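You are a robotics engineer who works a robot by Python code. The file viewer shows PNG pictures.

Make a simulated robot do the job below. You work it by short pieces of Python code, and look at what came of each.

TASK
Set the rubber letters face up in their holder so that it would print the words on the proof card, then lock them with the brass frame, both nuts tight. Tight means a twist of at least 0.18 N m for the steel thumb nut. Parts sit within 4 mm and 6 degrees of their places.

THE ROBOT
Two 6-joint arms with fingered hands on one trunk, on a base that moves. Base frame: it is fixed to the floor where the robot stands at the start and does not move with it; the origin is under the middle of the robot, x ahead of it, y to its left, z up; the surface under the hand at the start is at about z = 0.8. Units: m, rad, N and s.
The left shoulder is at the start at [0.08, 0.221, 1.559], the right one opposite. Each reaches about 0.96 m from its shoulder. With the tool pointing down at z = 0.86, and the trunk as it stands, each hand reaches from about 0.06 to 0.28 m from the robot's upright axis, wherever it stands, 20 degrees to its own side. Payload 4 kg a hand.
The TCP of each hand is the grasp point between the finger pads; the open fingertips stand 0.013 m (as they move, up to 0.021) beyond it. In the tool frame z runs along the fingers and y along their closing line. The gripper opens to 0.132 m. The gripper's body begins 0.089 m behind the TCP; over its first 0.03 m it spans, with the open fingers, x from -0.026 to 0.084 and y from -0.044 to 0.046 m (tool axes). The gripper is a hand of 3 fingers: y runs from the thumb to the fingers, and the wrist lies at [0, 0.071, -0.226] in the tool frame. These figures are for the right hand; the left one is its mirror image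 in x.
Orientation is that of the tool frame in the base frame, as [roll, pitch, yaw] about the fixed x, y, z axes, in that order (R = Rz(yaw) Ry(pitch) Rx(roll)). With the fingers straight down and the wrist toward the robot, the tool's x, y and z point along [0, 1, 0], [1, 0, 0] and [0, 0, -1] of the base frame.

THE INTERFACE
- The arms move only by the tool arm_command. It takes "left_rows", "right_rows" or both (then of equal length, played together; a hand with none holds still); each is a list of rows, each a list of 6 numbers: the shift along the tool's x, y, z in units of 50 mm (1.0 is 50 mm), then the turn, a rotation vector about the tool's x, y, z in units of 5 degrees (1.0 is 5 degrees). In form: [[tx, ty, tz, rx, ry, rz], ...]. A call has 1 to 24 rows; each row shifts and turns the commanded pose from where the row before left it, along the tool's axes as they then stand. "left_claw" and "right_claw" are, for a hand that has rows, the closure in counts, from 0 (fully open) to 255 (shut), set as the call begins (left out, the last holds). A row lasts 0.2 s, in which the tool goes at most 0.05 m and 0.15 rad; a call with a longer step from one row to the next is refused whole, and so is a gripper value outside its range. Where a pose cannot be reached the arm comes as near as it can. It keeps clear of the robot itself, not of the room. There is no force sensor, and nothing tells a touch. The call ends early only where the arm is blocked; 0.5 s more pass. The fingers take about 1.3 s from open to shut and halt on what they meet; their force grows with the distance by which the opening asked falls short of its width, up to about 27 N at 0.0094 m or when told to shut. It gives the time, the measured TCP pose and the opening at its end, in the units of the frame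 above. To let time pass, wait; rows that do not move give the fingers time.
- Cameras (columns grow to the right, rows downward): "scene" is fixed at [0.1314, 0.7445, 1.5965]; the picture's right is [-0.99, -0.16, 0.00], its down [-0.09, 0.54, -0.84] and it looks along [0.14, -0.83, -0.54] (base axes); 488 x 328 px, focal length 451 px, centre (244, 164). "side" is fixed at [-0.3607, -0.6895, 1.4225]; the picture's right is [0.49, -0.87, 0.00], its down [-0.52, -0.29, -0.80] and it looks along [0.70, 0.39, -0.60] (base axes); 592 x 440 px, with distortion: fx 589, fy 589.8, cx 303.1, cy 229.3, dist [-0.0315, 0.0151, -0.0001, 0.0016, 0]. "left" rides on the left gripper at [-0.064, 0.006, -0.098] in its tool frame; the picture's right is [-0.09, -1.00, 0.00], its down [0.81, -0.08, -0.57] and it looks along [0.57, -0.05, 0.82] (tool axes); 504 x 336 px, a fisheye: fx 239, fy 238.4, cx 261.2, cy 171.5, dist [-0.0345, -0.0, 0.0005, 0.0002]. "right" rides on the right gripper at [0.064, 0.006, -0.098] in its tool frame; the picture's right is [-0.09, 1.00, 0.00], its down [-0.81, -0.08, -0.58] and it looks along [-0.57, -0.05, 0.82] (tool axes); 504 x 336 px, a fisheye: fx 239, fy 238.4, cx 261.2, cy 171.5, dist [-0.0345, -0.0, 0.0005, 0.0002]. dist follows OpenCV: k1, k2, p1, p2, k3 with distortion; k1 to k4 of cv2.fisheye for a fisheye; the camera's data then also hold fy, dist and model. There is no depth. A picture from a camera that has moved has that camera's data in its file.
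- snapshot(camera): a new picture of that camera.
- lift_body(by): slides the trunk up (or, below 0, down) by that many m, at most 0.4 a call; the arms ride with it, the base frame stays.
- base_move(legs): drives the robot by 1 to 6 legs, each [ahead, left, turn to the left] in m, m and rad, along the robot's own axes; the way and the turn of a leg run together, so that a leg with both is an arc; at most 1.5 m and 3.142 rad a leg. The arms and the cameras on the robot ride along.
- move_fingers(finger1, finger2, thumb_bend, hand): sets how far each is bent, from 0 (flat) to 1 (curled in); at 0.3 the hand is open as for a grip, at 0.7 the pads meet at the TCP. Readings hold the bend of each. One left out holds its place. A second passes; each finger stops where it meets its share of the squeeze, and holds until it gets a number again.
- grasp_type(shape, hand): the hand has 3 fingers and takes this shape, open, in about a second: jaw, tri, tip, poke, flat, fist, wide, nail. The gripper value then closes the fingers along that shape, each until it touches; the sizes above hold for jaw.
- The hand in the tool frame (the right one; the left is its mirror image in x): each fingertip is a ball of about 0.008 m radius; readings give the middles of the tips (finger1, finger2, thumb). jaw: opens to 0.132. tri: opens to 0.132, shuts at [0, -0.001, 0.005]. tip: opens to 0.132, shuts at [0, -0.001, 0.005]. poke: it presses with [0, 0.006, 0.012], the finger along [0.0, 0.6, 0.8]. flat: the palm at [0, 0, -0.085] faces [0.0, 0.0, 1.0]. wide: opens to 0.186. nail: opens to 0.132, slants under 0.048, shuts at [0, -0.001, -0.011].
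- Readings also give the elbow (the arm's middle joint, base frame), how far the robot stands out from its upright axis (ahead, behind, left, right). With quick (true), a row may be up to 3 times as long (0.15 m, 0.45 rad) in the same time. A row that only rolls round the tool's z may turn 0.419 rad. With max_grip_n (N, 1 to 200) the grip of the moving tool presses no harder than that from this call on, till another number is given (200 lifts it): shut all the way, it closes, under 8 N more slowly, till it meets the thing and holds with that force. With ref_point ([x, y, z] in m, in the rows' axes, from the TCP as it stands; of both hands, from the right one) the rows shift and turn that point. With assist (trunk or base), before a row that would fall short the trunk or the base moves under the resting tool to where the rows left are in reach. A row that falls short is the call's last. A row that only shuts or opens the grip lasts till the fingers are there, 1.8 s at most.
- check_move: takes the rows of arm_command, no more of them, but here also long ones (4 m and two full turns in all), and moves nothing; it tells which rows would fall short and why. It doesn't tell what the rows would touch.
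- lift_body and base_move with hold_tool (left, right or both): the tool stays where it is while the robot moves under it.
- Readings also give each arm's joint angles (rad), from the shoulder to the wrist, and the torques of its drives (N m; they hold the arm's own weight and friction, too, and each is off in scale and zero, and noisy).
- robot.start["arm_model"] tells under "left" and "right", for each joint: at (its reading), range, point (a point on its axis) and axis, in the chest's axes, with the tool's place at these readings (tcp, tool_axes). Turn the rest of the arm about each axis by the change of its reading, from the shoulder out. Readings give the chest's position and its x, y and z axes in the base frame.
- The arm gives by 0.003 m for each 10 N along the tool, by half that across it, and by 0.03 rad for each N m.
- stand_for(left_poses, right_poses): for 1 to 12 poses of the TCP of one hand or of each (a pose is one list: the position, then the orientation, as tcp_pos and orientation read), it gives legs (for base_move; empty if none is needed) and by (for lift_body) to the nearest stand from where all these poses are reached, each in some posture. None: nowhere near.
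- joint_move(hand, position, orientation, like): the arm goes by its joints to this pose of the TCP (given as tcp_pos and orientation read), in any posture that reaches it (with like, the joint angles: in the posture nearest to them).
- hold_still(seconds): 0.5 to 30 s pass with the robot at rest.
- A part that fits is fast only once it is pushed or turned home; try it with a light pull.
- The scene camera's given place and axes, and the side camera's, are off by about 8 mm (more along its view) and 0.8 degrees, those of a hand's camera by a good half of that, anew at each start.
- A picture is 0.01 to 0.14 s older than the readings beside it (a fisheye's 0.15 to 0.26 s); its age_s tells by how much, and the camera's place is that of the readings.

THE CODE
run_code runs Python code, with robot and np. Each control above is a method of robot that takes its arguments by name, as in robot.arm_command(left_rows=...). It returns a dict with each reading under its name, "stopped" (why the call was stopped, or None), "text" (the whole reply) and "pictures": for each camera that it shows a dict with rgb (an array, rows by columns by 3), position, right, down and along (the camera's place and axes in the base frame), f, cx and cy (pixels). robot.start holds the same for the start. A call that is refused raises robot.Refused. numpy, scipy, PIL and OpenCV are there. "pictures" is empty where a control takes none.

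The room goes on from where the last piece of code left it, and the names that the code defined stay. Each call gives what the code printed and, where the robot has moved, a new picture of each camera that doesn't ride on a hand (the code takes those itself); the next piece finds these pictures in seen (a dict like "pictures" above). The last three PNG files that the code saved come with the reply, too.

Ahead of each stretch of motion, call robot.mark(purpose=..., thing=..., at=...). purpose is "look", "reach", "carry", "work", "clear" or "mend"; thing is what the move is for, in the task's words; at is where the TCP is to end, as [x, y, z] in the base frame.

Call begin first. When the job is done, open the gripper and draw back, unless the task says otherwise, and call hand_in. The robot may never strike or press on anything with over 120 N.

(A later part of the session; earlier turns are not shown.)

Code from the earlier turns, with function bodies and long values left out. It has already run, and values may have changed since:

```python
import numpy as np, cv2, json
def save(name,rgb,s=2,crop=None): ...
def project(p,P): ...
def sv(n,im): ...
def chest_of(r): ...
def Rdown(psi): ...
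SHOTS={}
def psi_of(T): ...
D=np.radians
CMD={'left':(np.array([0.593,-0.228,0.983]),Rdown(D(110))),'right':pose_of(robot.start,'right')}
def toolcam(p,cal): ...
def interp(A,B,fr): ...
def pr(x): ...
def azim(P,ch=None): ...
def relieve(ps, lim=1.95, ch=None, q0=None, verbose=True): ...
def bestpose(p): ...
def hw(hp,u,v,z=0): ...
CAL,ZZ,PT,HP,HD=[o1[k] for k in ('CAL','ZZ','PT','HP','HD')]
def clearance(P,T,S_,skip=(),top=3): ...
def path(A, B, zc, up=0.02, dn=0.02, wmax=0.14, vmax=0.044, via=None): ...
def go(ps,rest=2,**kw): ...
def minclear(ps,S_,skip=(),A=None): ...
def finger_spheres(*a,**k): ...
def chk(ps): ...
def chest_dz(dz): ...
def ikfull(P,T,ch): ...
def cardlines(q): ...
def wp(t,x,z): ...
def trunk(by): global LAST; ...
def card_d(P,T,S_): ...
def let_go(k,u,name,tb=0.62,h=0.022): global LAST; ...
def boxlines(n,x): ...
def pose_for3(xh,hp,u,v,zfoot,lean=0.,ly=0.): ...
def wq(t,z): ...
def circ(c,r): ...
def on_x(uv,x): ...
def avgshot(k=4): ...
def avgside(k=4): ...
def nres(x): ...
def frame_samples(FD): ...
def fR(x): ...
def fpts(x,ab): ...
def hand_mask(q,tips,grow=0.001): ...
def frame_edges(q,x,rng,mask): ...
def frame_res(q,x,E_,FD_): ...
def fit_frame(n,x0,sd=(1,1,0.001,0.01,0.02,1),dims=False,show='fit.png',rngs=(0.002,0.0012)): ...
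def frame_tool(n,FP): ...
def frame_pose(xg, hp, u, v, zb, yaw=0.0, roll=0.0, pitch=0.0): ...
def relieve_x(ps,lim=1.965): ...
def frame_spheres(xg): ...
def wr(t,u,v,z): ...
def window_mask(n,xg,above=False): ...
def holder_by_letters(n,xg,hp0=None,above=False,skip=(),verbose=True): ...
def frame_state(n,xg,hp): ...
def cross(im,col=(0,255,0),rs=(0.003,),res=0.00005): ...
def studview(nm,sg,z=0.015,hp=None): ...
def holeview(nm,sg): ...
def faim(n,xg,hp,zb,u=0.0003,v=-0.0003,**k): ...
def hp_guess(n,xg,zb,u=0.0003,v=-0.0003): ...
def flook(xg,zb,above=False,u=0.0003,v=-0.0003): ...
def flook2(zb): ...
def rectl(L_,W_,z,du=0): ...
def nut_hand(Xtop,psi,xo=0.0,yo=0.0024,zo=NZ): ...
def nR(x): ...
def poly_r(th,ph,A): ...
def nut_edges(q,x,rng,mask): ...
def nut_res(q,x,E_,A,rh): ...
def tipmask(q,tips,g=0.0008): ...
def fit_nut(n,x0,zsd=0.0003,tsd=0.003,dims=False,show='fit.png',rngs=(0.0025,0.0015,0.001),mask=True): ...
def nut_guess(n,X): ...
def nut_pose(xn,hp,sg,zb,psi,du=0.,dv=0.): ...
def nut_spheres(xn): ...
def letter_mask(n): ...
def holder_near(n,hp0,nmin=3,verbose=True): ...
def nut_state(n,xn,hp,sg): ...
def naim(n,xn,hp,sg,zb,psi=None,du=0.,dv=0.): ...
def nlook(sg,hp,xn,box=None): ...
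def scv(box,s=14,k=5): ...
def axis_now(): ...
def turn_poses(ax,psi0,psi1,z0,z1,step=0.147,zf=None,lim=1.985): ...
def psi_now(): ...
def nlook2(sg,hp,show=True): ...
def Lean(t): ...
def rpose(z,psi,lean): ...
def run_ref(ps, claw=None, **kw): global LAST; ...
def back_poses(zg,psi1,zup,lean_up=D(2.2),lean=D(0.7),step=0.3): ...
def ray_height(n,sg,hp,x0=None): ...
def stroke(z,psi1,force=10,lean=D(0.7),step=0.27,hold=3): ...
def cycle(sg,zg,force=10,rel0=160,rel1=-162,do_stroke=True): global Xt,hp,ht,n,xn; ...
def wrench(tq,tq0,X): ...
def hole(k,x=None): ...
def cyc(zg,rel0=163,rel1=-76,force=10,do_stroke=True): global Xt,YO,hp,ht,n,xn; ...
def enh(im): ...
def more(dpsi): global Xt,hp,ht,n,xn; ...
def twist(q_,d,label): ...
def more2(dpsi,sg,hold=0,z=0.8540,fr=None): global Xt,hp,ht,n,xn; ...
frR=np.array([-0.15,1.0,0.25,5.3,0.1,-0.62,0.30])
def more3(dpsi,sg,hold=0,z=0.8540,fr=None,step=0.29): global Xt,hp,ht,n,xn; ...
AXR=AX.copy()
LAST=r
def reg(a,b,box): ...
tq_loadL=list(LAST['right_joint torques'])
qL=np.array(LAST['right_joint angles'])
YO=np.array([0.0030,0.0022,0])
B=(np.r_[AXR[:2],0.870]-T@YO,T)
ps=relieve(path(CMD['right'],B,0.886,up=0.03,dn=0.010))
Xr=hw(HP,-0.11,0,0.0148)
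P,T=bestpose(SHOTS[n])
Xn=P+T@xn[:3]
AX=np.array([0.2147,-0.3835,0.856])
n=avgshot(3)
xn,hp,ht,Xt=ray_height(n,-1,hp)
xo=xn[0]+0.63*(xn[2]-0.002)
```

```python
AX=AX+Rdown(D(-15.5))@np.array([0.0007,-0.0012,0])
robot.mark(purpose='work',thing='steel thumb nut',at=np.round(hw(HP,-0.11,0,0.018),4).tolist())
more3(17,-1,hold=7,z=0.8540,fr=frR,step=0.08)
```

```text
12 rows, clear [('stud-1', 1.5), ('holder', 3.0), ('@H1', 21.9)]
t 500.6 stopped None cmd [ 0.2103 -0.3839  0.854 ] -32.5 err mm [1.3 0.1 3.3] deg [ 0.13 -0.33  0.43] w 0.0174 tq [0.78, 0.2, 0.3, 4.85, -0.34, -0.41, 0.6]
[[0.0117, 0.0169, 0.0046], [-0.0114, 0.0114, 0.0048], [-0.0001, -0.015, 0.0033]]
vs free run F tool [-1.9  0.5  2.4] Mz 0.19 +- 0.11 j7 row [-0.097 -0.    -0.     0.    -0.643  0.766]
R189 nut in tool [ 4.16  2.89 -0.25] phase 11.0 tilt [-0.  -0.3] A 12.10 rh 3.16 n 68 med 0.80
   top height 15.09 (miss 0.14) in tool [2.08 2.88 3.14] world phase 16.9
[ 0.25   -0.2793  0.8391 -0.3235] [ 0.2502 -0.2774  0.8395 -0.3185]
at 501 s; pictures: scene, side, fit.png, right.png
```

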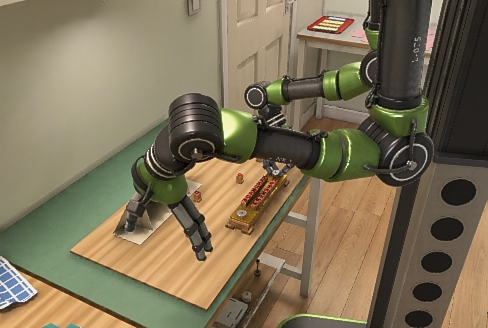

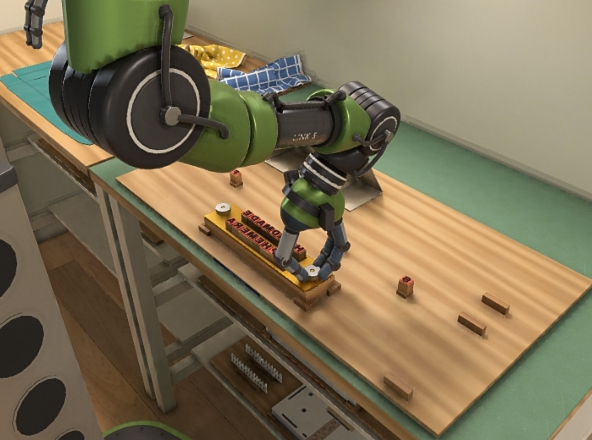

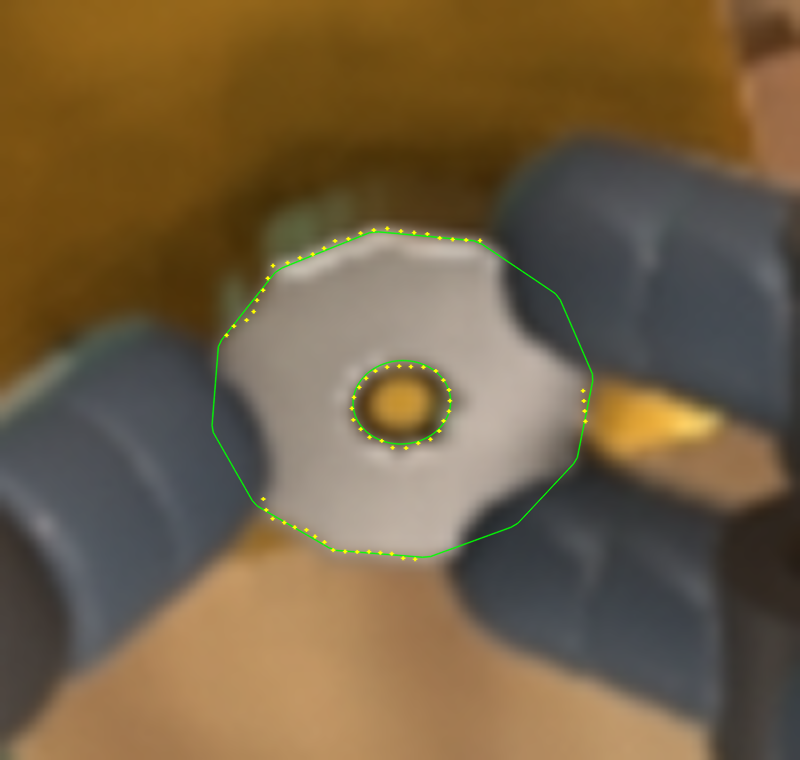

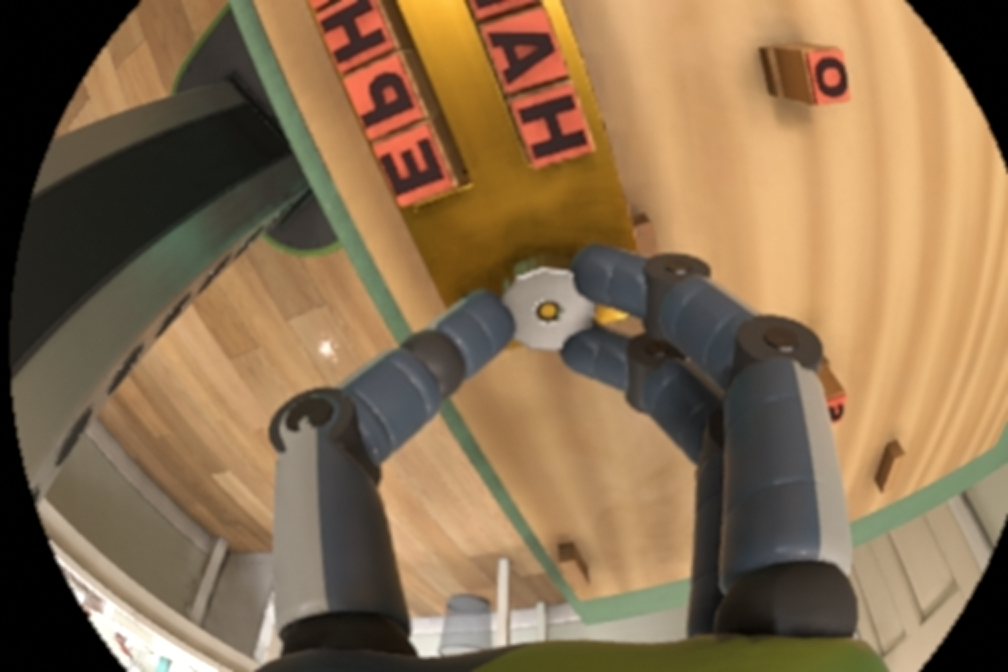

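```python
more3(9,-1,hold=0,z=0.8540,fr=frR,step=0.08)
```

```text
3 rows, clear [('stud-1', 2.3), ('holder', 3.0), ('@E4', 25.1)]
t 501.6 stopped None cmd [ 0.2101 -0.3833  0.854 ] -41.5 err mm [2.1 0.3 2.9] deg [0.05 0.15 0.55] w 0.0174 tq [0.33, -0.31, 0.0, 4.07, -0.32, -0.82, 0.7]
[[0.0117, 0.0152, 0.0053], [-0.0114, 0.0128, 0.0037], [-0.0001, -0.015, 0.0033]]
vs free run F tool [-2.2 -0.7  2. ] Mz 0.23 +- 0.11 j7 row [-0.097 -0.    -0.     0.    -0.643  0.766]
R190 nut in tool [ 4.8   2.7  -2.61] phase 7.4 tilt [ 0.3 -0.1] A 12.10 rh 3.08 n 65 med 0.51
   top height 15.68 (miss 0.04) in tool [1.38 2.66 2.89] world phase 11.7
[ 0.2506 -0.2796  0.8383 -0.3258] [ 0.2502 -0.2774  0.8395 -0.3185]
at 502 s; pictures: scene, side, fit.png, right.png
```

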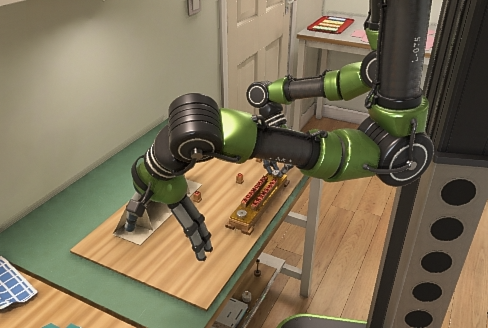

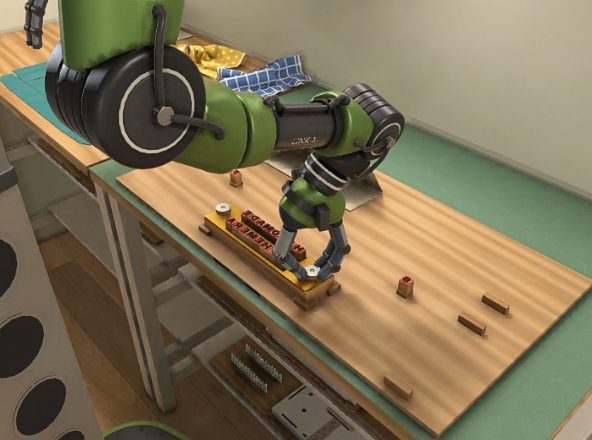

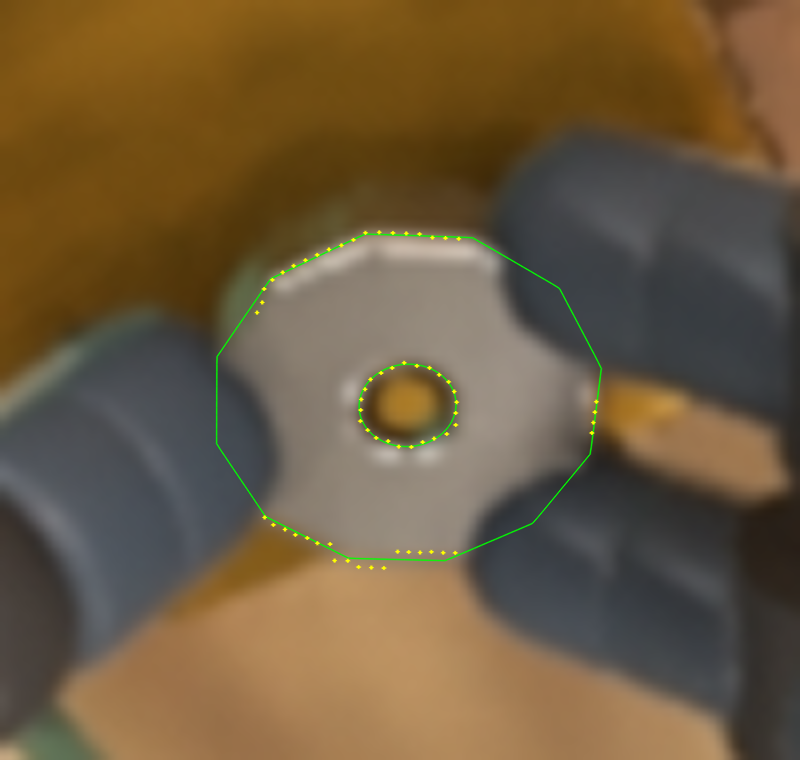

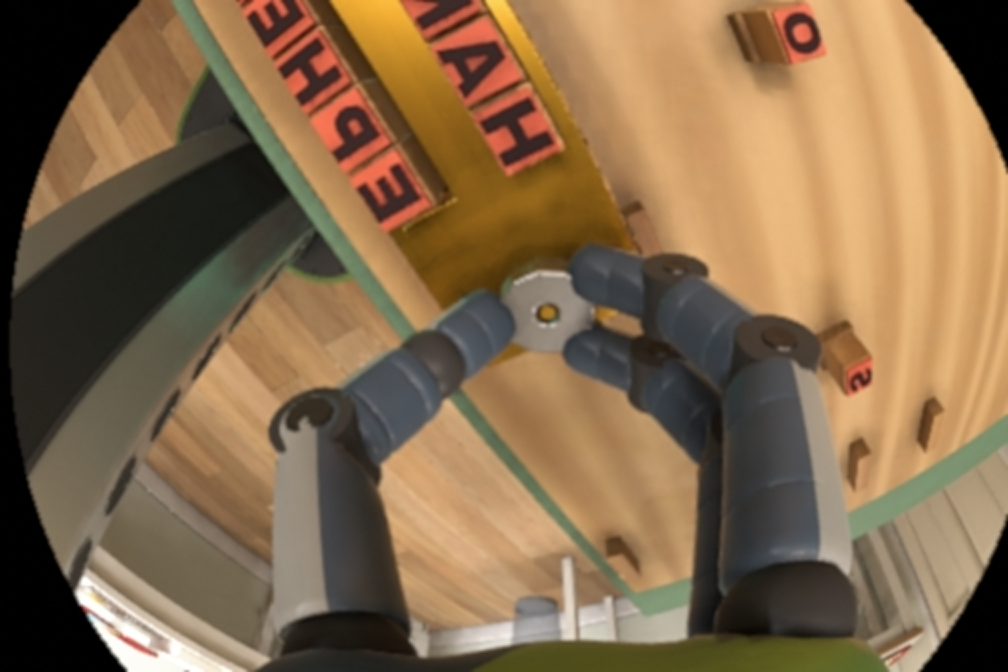

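```python
frR2=np.array([-0.2,0.5,0.3,5.3,0.26,-0.62,0.30])
more3(9,-1,hold=0,z=0.8540,fr=frR2,step=0.08)
```

```text
3 rows, clear [('stud-1', 2.9), ('holder', 3.0), ('@E4', 20.2)]
t 502.6 stopped None cmd [ 0.21   -0.3827  0.854 ] -50.5 err mm [2.4 0.1 2.9] deg [ 0.13 -0.12  0.55] w 0.0175 tq [0.77, -0.53, 0.29, 4.88, -0.12, -0.55, 0.73]
[[0.0117, 0.0152, 0.0053], [-0.0114, 0.0128, 0.0037], [-0.0001, -0.015, 0.0033]]
vs free run F tool [-2.   0.4  1.3] Mz 0.35 +- 0.11 j7 row [-0.097 -0.    -0.     0.    -0.643  0.766]
R191 nut in tool [ 5.45  2.63 -3.88] phase 12.5 tilt [ 0.1 -0.3] A 12.11 rh 2.99 n 63 med 0.45
   top height 15.87 (miss 0.17) in tool [1.22 2.58 2.93] world phase 27.5
[ 0.2509 -0.2794  0.838  -0.3314] [ 0.2502 -0.2774  0.8395 -0.3185]
at 503 s; pictures: scene, side, fit.png, right.png
```

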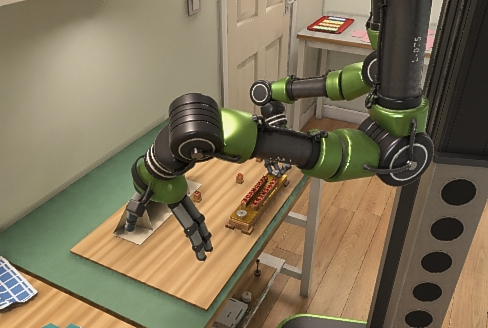

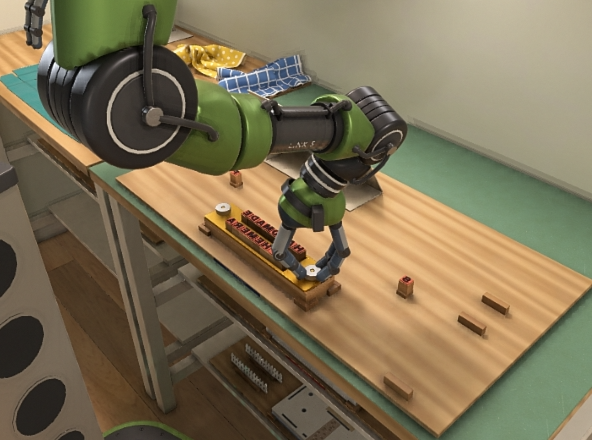

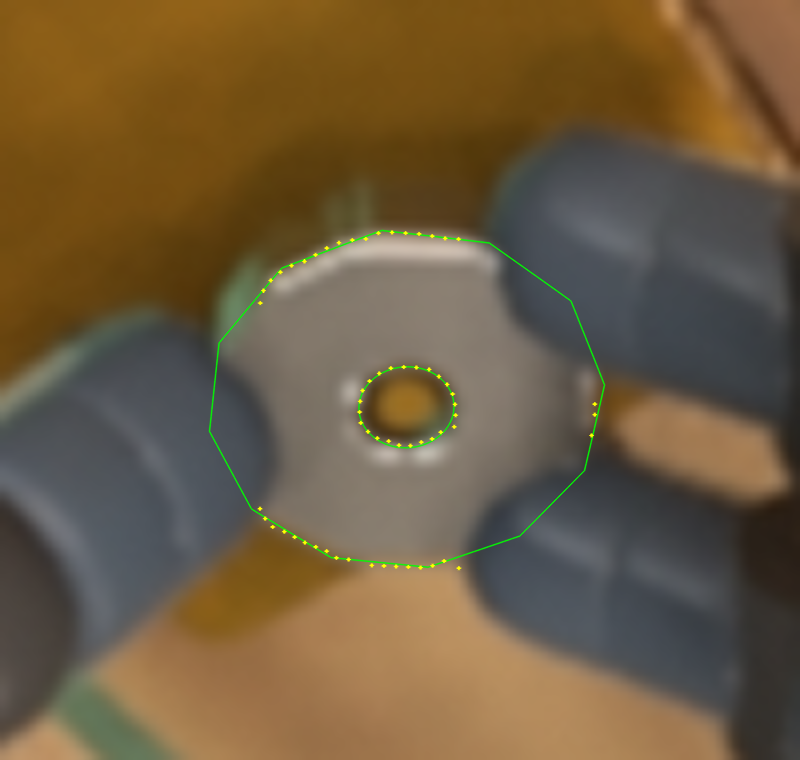

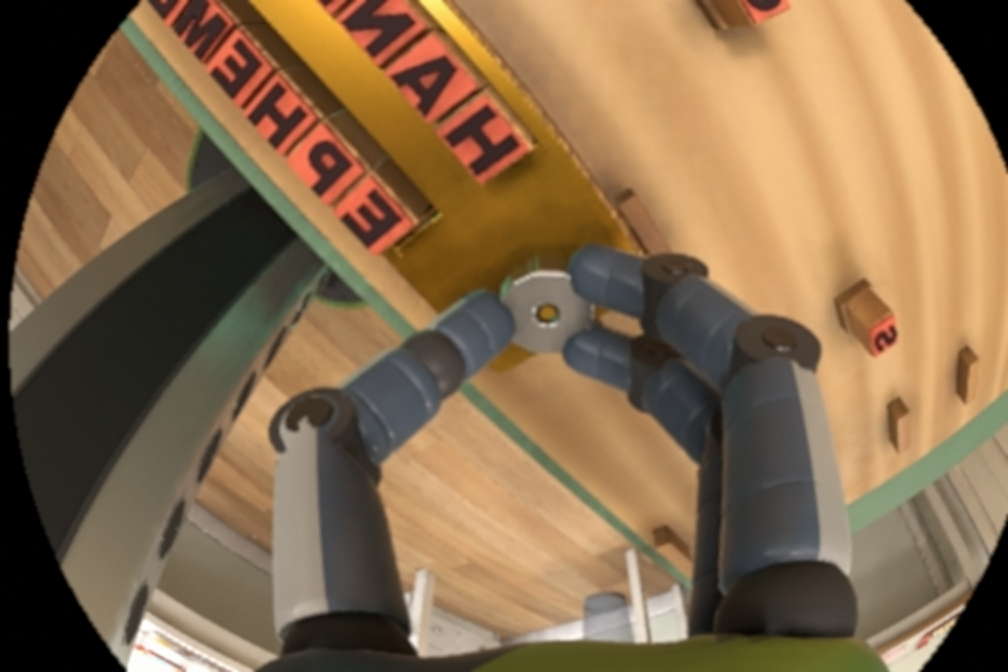

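```python
more3(10,-1,hold=0,z=0.8540,fr=frR2,step=0.09)
```

```text
3 rows, clear [('holder', 3.0), ('stud-1', 3.0), ('@E4', 14.7)]
t 503.5 stopped None cmd [ 0.21   -0.3821  0.854 ] -60.5 err mm [ 2.3 -0.6  4.3] deg [0.05 0.1  0.52] w 0.0175 tq [0.69, -2.63, 0.43, 4.6, -0.32, -1.38, 0.91]
[[0.0117, 0.0152, 0.0053], [-0.0114, 0.0128, 0.0037], [-0.0001, -0.015, 0.0033]]
vs free run F tool [-4.7 -1.2 -1.4] Mz 0.25 +- 0.11 j7 row [-0.097 -0.    -0.     0.    -0.643  0.766]
R192 nut in tool [ 5.4   2.59 -3.73] phase 2.2 tilt [ 0.2 -0.4] A 12.11 rh 2.91 n 65 med 0.54
   top height 15.97 (miss 0.12) in tool [1.06 2.53 3.25] world phase 27.8
[ 0.2498 -0.2797  0.839  -0.3289] [ 0.2502 -0.2774  0.8395 -0.3185]
at 504 s; pictures: scene, side, fit.png, right.png
```

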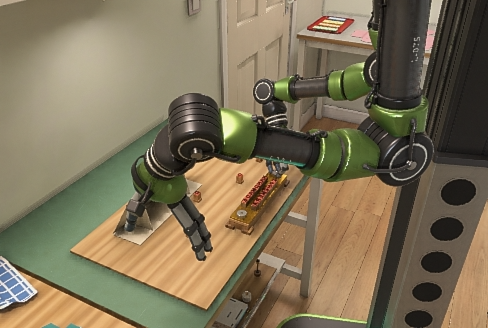

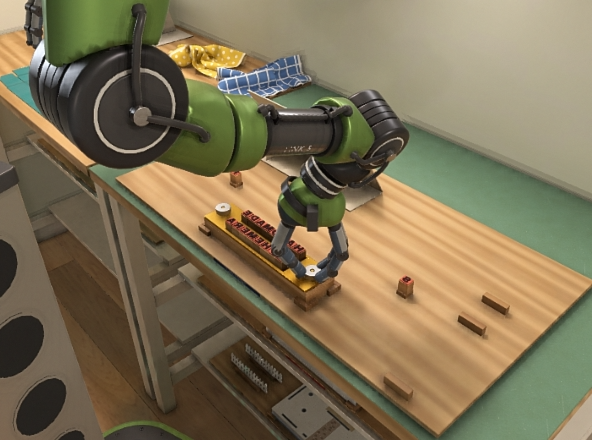

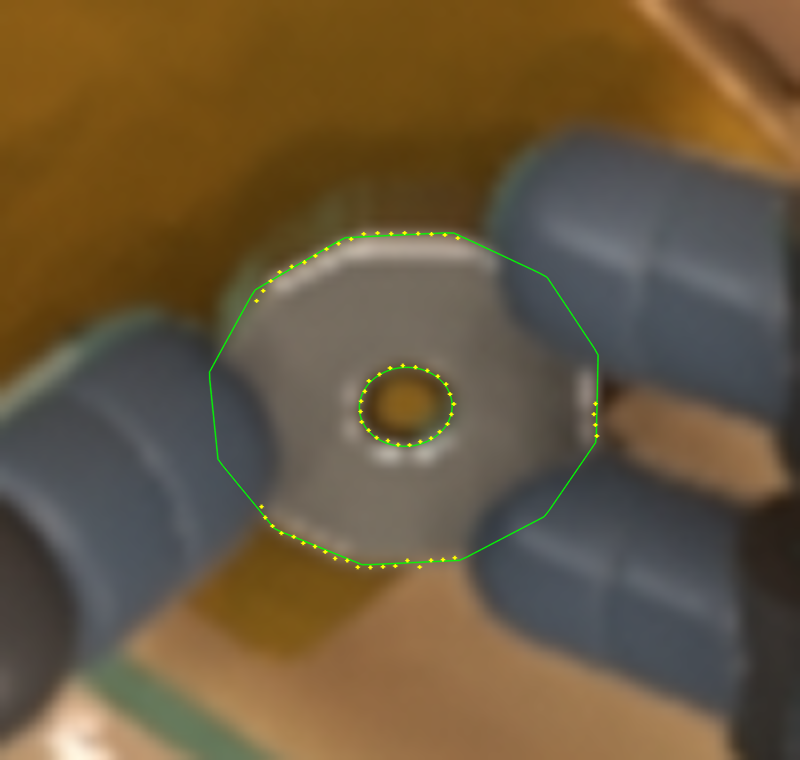

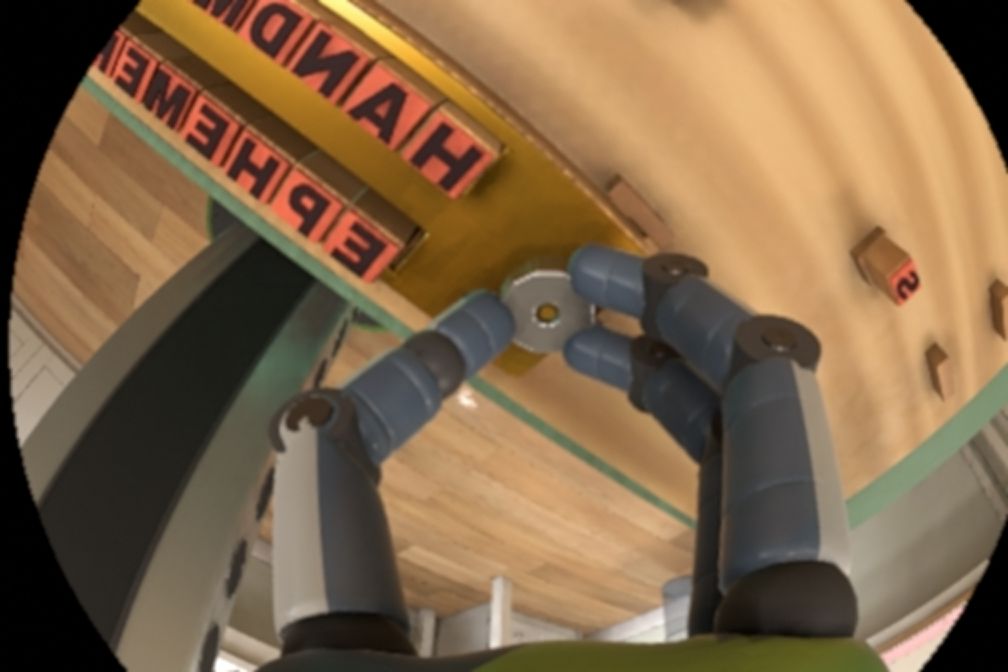

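```python
tq_loadR=list(LAST['right_joint torques']); qR=np.array(LAST['right_joint angles'])
ims2=[]
for k in ['R178','R188','R189','R190','R191','R192']:
    q=toolcam(SHOTS[k],CAL['right']); x=fit_nut(k,np.r_[0.002,0.0025,0.002,0,0,0],zsd=0.001,tsd=0.005,show=None); uv=project(q,x[:3])[0]
    M=np.array([[1/6,0,uv[0]-30],[0,1/6,uv[1]-30]]); ims2.append(cv2.warpAffine(q['rgb'],M,(360,360),flags=cv2.INTER_CUBIC|cv2.WARP_INVERSE_MAP))
sv('cmp.png',np.vstack([np.hstack(ims2[:3]),np.hstack(ims2[3:])]))
```

```text
R178 nut in tool [ 2.14  2.28 -2.  ] phase 3.2 tilt [-0.  -0.1] A 12.10 rh 3.14 n 107 med 0.74
R188 nut in tool [3.68 0.55 2.72] phase 24.7 tilt [ 0.7 -3.8] A 12.09 rh 3.27 n 120 med 0.54
R189 nut in tool [ 4.16  2.89 -0.26] phase 10.6 tilt [-0.  -0.4] A 12.10 rh 3.15 n 68 med 0.74
R190 nut in tool [ 4.83  2.69 -2.67] phase 7.7 tilt [ 0.3 -0.1] A 12.10 rh 3.10 n 65 med 0.46
R191 nut in tool [ 5.64  2.67 -4.22] phase 5.8 tilt [ 0.  -0.3] A 12.11 rh 2.98 n 61 med 0.60
R192 nut in tool [ 5.54  2.57 -3.96] phase 1.3 tilt [ 0.1 -0.2] A 12.11 rh 2.91 n 65 med 0.47
at 504 s; pictures: cmp.png
```

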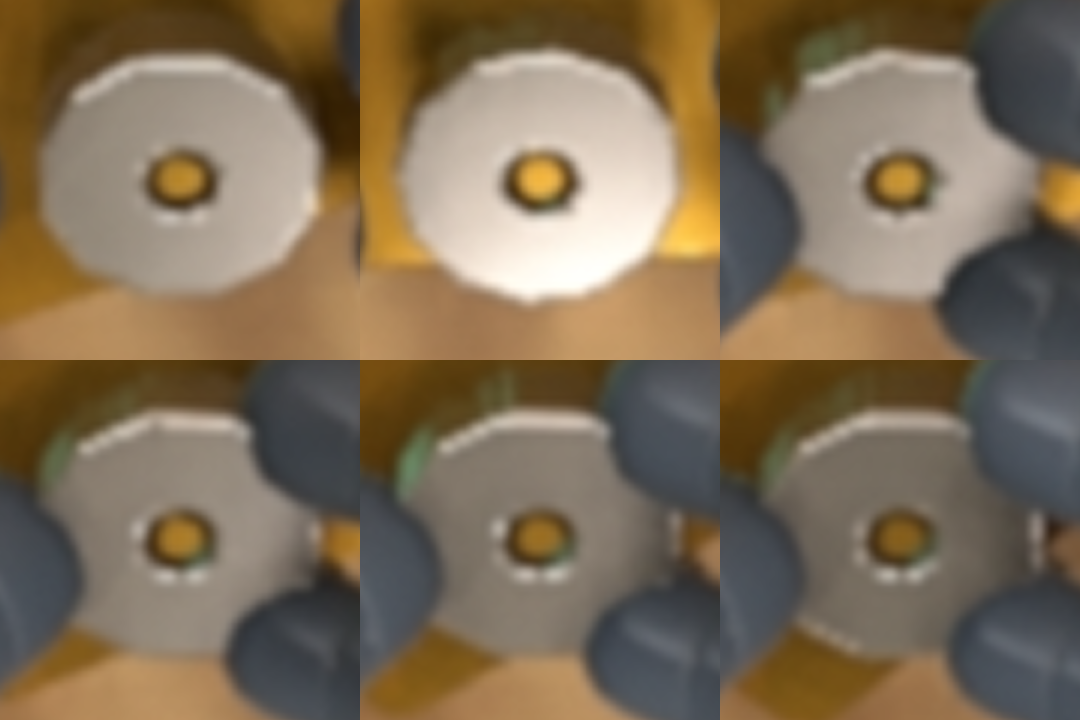

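```python
more3(7,-1,hold=0,z=0.8540,fr=np.array([-0.1,0.0,0.5,5.4,0.35,-0.63,0.30]),step=0.07)
tq_loadR=list(LAST['right_joint torques']); qR=np.array(LAST['right_joint angles'])
print(minclear([CMD['right']],finger_spheres(0.024,0.025)))
robot.mark(purpose='clear',thing='steel thumb nut',at=np.round(CMD['right'][0]+[0,0,0.003],4).tolist())
run_ref([CMD['right']]*2,claw=194); print(LAST['right_fingertips'])
twist(qR,np.array(tq_loadR)-LAST['right_joint torques'],'right, release')
n=avgshot(3); xn,hp,ht,Xt=ray_height(n,-1,hp,x0=np.r_[0.003,0.0025,0.002,0,0,0]); print(np.round(hp,4))
save('right.png',SHOTS[n]['rgb'],2)
```

```text
3 rows, clear [('stud-1', 2.8), ('holder', 3.0), ('@E4', 11.1)]
t 504.4 stopped None cmd [ 0.2101 -0.3816  0.854 ] -67.5 err mm [ 2.5 -0.8  4.3] deg [-0.04 -0.14  0.36] w 0.0174 tq [0.45, -1.93, -0.25, 4.92, 0.03, -1.0, 0.9]
[[0.0117, 0.0152, 0.0053], [-0.0114, 0.0128, 0.0037], [-0.0001, -0.015, 0.0033]]
vs free run F tool [-3.1 -0.5 -0.9] Mz 0.40 +- 0.10 j7 row [-0.097 -0.    -0.     0.    -0.643  0.766]
R193 nut in tool [ 5.2   2.53 -3.63] phase 2.1 tilt [ 0.1 -0.3] A 12.10 rh 2.91 n 65 med 0.62
   top height 15.71 (miss 0.42) in tool [0.69 2.46 3.62] world phase 20.8
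[ 0.2513 -0.2803  0.8387 -0.3492] [ 0.2502 -0.2774  0.8395 -0.3185]
[('holder', 3.0), ('@E4', 8.9), ('stud-1', 10.8), ('@P', 24.5)]
t 505.8 stopped None cmd [ 0.2101 -0.3816  0.854 ] -67.5 err mm [0.4 0.3 4. ] deg [ 0.05 -0.04 -0.1 ] w 0.0313 tq [-0.52, 0.1, 0.07, 4.69, 0.5, -0.39, 0.07]
[[0.0119, 0.0239, 0.0049], [-0.0115, 0.0231, 0.005], [0.0003, -0.0249, 0.004]]
right, release F tool [-4.6  0.  -4.3] Mz 0.52 +- 0.10 j7 row [-0.097 -0.    -0.     0.    -0.643  0.766]
R194 nut in tool [ 7.47  2.97 -2.85] phase 4.8 tilt [ 0.2 -0.3] A 12.10 rh 2.95 n 116 med 0.46
   top height 15.24 (miss 0.23) in tool [3.26 2.93 4.21] world phase 17.6
[ 0.2493 -0.2785  0.8384 -0.3233]
at 506 s; pictures: scene, side, fit.png, right.png
```

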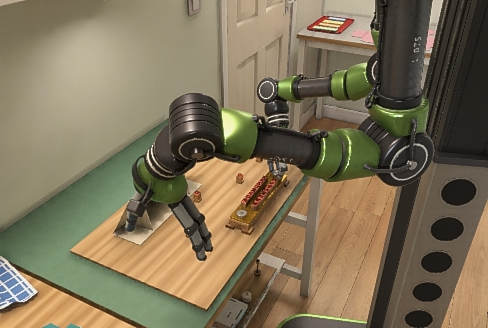

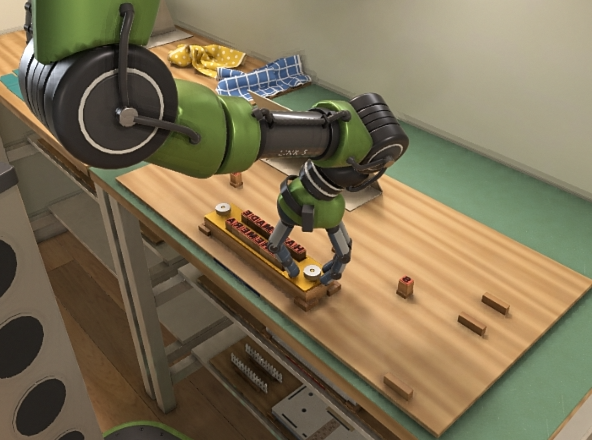

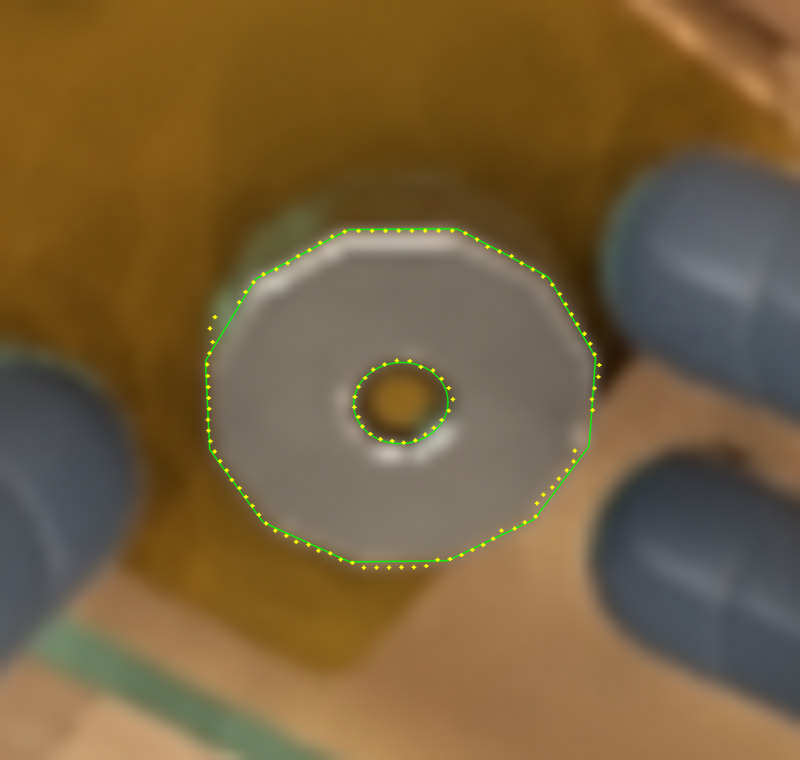

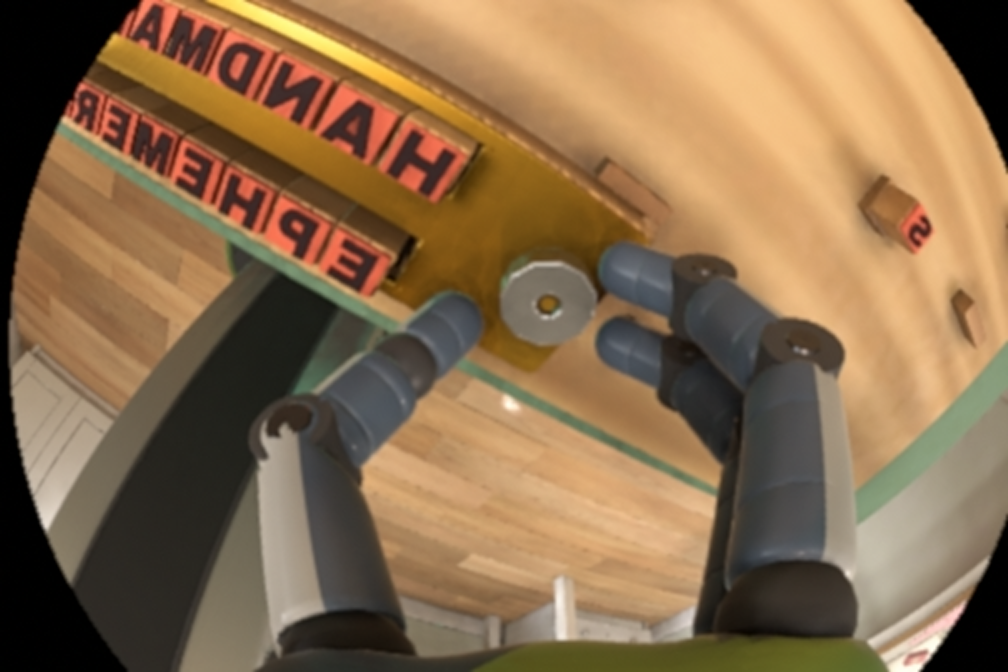

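```python
AXL2=np.array([0.2838,-0.1724,0.856]); YO=np.array([0.0031,0.0022,0]); T=Rdown(D(15.5)); B=(np.r_[AXL2[:2],0.868]-T@YO,T)
ps=relieve(path(CMD['right'],B,0.886,up=0.03,dn=0.014),lim=1.97)
print(len(ps),minclear(ps[2:],finger_spheres(0.024,0.025),A=ps[1]),minclear(ps[:2],finger_spheres(0.024,0.025)),chk(ps))
for p_ in (15.5,0,-15,-30,-40):
    T=Rdown(D(p_)); print(p_,clearance(np.r_[AXL2[:2]+0.0007,0.857]-T@YO,T,finger_spheres(0.024,0.025)))
for p in ps: print(np.round(p[0],3),round(np.degrees(psi_of(p[1]))))
```

```text
15 rows; lean max 5.3 end 1.7 elbow min 1.31 j6 -1.97..-1.80 |j7| 0.79 err 0.0000
15 [('@A2', 12.5), ('@R', 13.9), ('@E3', 14.7), ('stud1', 14.7)] [('holder', 6.6), ('@E4', 10.2), ('stud-1', 10.8), ('@P', 25.6)] every row is in reach
15.5 [('holder', 4.0), ('@A2', 9.5), ('stud1', 12.3)]
0 [('holder', 4.0), ('stud1', 11.9), ('@A2', 18.2)]
-15 [('holder', 4.0), ('stud1', 11.8), ('@E1', 18.1)]
-30 [('holder', 4.0), ('@E1', 11.4), ('stud1', 12.0)]
-40 [('holder', 4.0), ('@E1', 7.4), ('stud1', 12.2)]
[ 0.21  -0.382  0.864] -67
[ 0.21  -0.382  0.884] -67
[ 0.217 -0.363  0.888] -60
[ 0.223 -0.344  0.888] -52
[ 0.23  -0.326  0.888] -45
[ 0.236 -0.307  0.888] -37
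[ 0.243 -0.288  0.888] -30
[ 0.25  -0.269  0.888] -22
[ 0.256 -0.251  0.888] -15
[ 0.263 -0.232  0.888] -7
[ 0.269 -0.213  0.888] 0
[ 0.276 -0.195  0.888] 8
[ 0.283 -0.176  0.882] 15
[ 0.283 -0.176  0.872] 15
[ 0.283 -0.176  0.868] 15
at 506 s; pictures: scene, side
```

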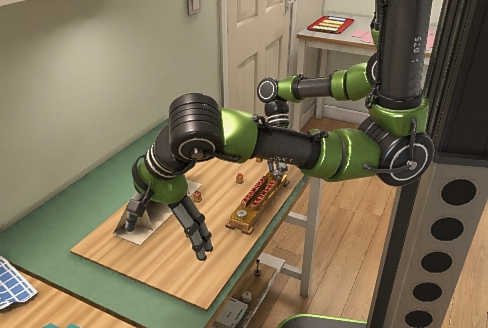

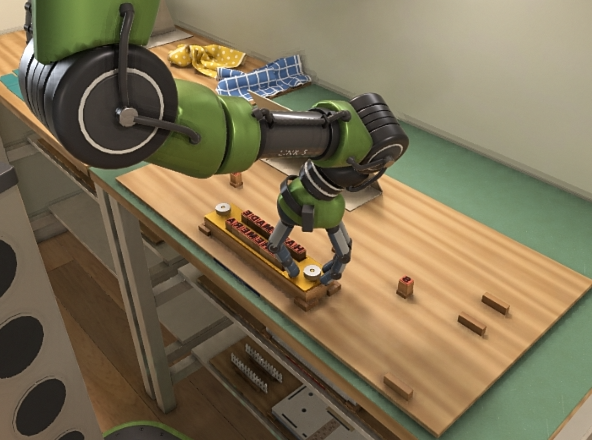

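```python
AX=AXL2.copy(); AZ=azim(AX,chest_of(LAST))
ps2=ps+interp(ps[-1],rpose(0.8540,D(15.5),0.),[0.45,0.8,1])
robot.mark(purpose='reach',thing='steel thumb nut',at=np.round(hw(HP,0.11,0,0.018),4).tolist())
go(ps2)
n=avgshot(3); xn,hp,ht,Xt=ray_height(n,1,hp,x0=np.r_[0.003,0.0022,0.002,0,0,0]); xo=xn[0]+0.63*(xn[2]-0.002); print('x at z=2: %.2f'%(xo*1000),LAST['right_joint torques'])
save('right.png',SHOTS[n]['rgb'],2)
```

```text
t 510.3 stopped None cmd [ 0.2825 -0.176   0.854 ] 15.5 err mm [0.8 0.1 3.9] deg [ 0.07 -0.25  0.38] w 0.0316 q [-0.578, 0.054, 0.0, 1.239, 0.206, -1.957, 0.312] trunk 0.001
R195 nut in tool [ 3.37  2.12 -0.58] phase 23.7 tilt [ 2.5 -0. ] A 12.10 rh 3.19 n 120 med 0.47
   top height 17.36 (miss 0.23) in tool [2.55 2.11 0.74] world phase 22.1
x at z=2: 1.75 [-0.71, 7.47, 0.01, 4.35, 0.29, -0.41, 0.1]
at 510 s; pictures: scene, side, fit.png, right.png
```

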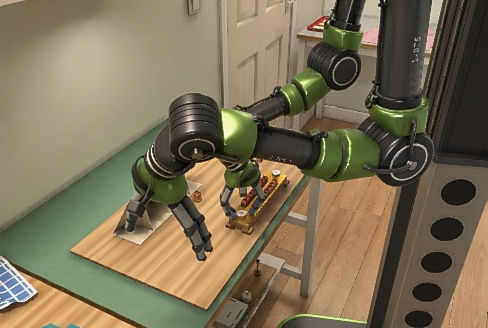

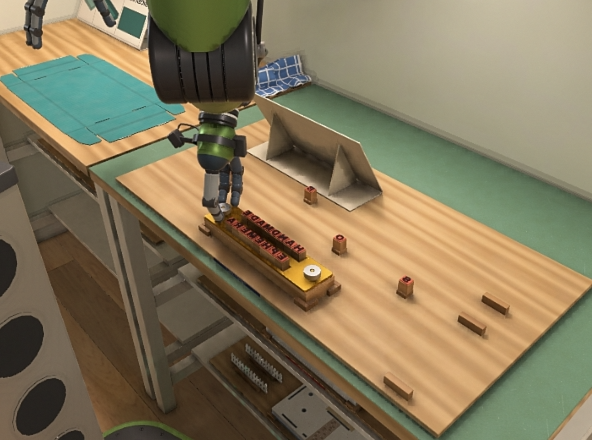

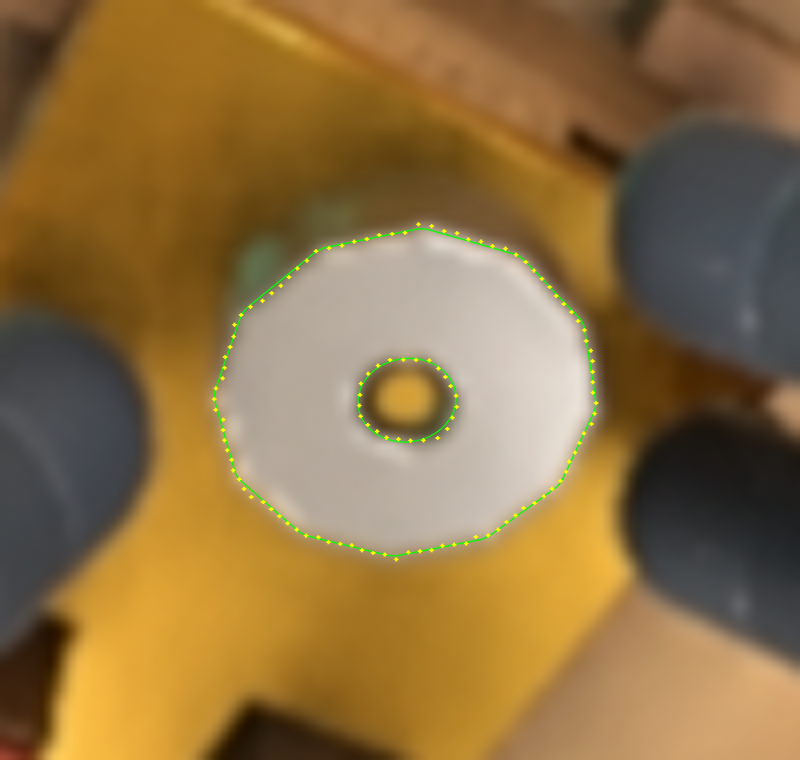

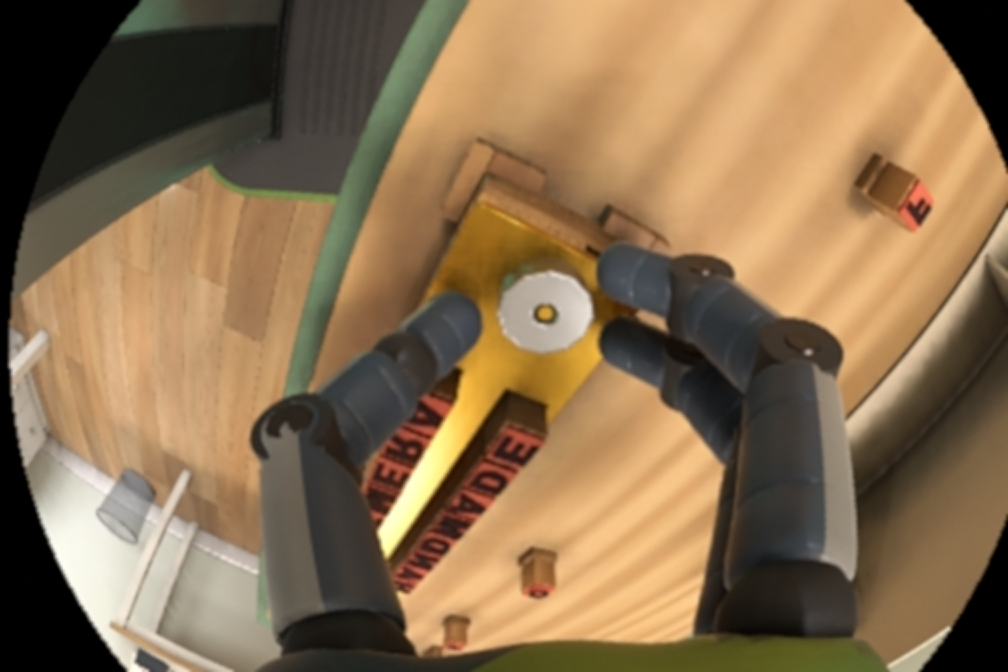

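```python
AX=AX+Rdown(D(15.5))@np.array([-0.0012,0,0])
robot.mark(purpose='work',thing='steel thumb nut',at=np.round(hw(HP,0.11,0,0.018),4).tolist())
frL=np.array([-0.4,6.9,0.25,4.6,0.38,-0.42,0.30])
def more4(dpsi,sg,hold=0,z=0.8540,fr=None,step=0.09):
    global n,xn,hp,ht,Xt
    stroke(z,psi_now()-D(dpsi),force=200,lean=0.,step=step,hold=hold)
    print(LAST['right_fingertips'])
    twist(LAST['right_joint angles'],np.array(LAST['right_joint torques'])-fr,'vs free run')
    n=avgshot(3); xn,hp,ht,Xt=ray_height(n,sg,hp,x0=np.r_[0.002,0.0025,0.002,0,0,0]); print(np.round(hp,4),'x at z=2: %.2f'%((xn[0]+0.63*(xn[2]-0.002))*1000))
    save('right.png',SHOTS[n]['rgb'],2)
more4(28,1,hold=7,fr=frL)
```

```text
14 rows, clear [('stud1', 2.8), ('holder', 3.0), ('@A2', 9.3)]
t 513.4 stopped None cmd [ 0.2813 -0.1761  0.854 ] -12.5 err mm [0.8 1.2 3.1] deg [ 0.1  -0.06  0.71] w 0.0179 tq [0.52, 8.38, 0.01, 6.35, 0.34, 0.27, 0.22]
[[0.0126, 0.0176, 0.0051], [-0.0127, 0.0119, 0.0048], [0.0004, -0.0144, 0.0025]]
vs free run F tool [ 1.   2.7 -0.6] Mz 0.10 +- 0.11 j7 row [-0.097 -0.    -0.     0.    -0.643  0.766]
R196 nut in tool [4.07 3.21 0.8 ] phase 1.2 tilt [ 0.1 -3. ] A 12.10 rh 3.24 n 73 med 0.58
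   top height 17.48 (miss 0.54) in tool [ 4.81  3.22 -0.42] world phase 17.0
[ 0.2478 -0.2744  0.8399 -0.3489] x at z=2: 3.32
at 513 s; pictures: scene, side, fit.png, right.png
```

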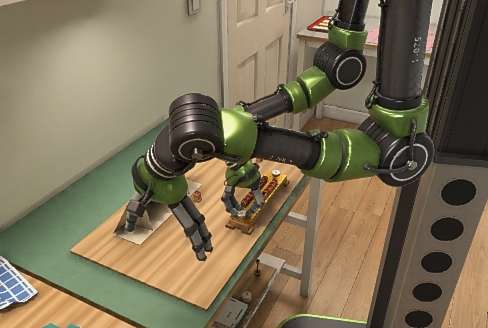

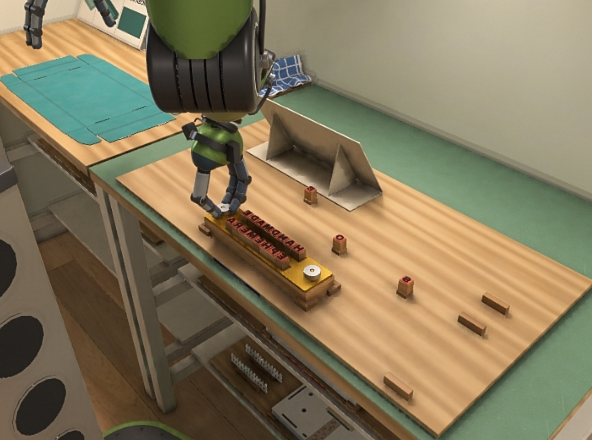

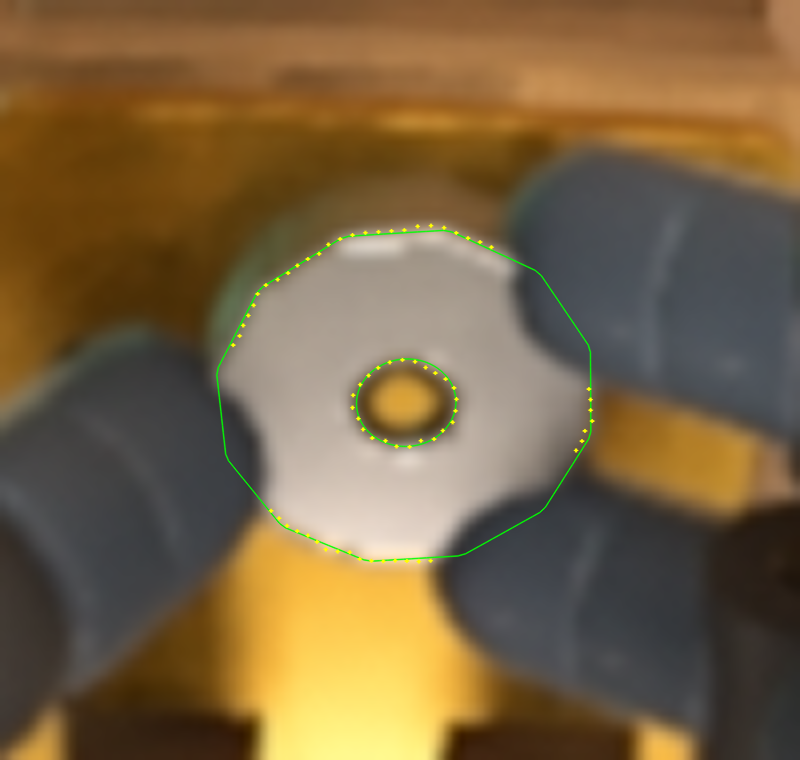

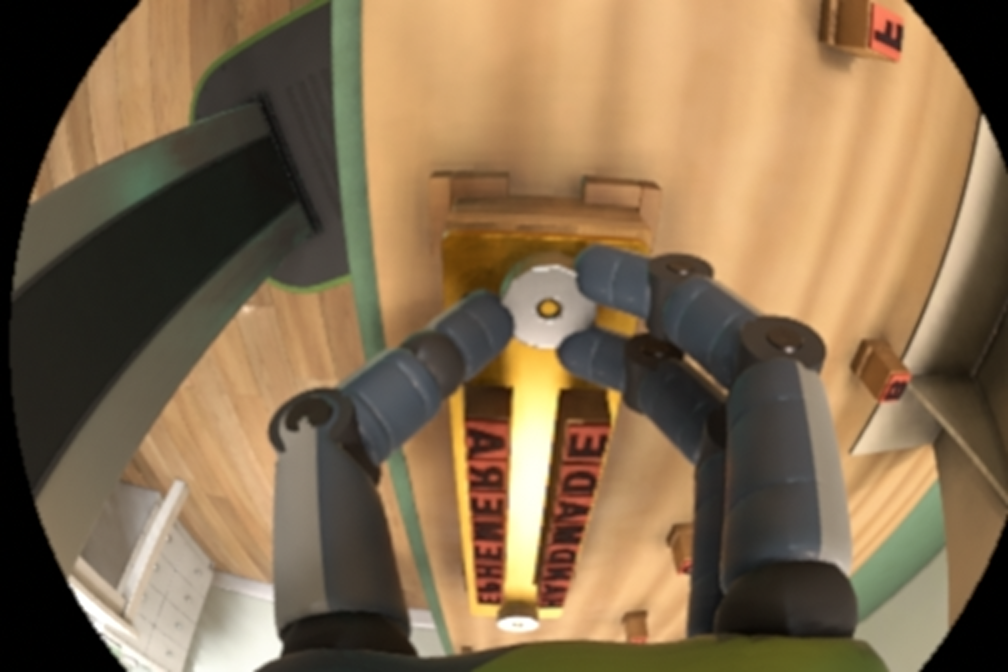

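```python
d=CMD['right'][1]@np.array([0.0014,0.0006,0]); psi0=psi_now(); ps=[]; AX0=AX.copy()
for f in (0.5,1.0):
    AX=AX0+d*min(1,f*1.6); ps.append(rpose(0.8540,psi0-D(11)*f,0.))
run_ref(ps+[ps[-1]],claw=255,max_grip_n=200); print(LAST['right_fingertips'])
twist(LAST['right_joint angles'],np.array(LAST['right_joint torques'])-frL,'vs free run')
n=avgshot(3); xn,hp,ht,Xt=ray_height(n,1,hp,x0=np.r_[0.002,0.0025,0.002,0,0,0]); print(np.round(hp,4),'x at z=2: %.2f'%((xn[0]+0.63*(xn[2]-0.002))*1000))
save('right.png',SHOTS[n]['rgb'],2)
```

```text
t 514.4 stopped None cmd [ 0.2818 -0.1743  0.854 ] -23.5 err mm [ 0.4 -0.1  3. ] deg [-0.11 -0.11  0.65] w 0.0179 tq [0.75, 7.29, 0.27, 5.99, 0.33, 0.3, 0.33]
[[0.012, 0.0161, 0.0042], [-0.0121, 0.0127, 0.004], [0.0004, -0.0144, 0.0025]]
vs free run F tool [1.  2.1 0.6] Mz 0.26 +- 0.10 j7 row [-0.097 -0.    -0.     0.    -0.643  0.766]
R197 nut in tool [2.42 2.8  0.23] phase 20.2 tilt [-0.1 -1.6] A 12.10 rh 3.20 n 67 med 0.61
   top height 17.11 (miss 0.49) in tool [2.54 2.8  0.04] world phase 16.9
[ 0.248  -0.2767  0.8397 -0.3423] x at z=2: 1.30
at 514 s; pictures: scene, side, fit.png, right.png
```

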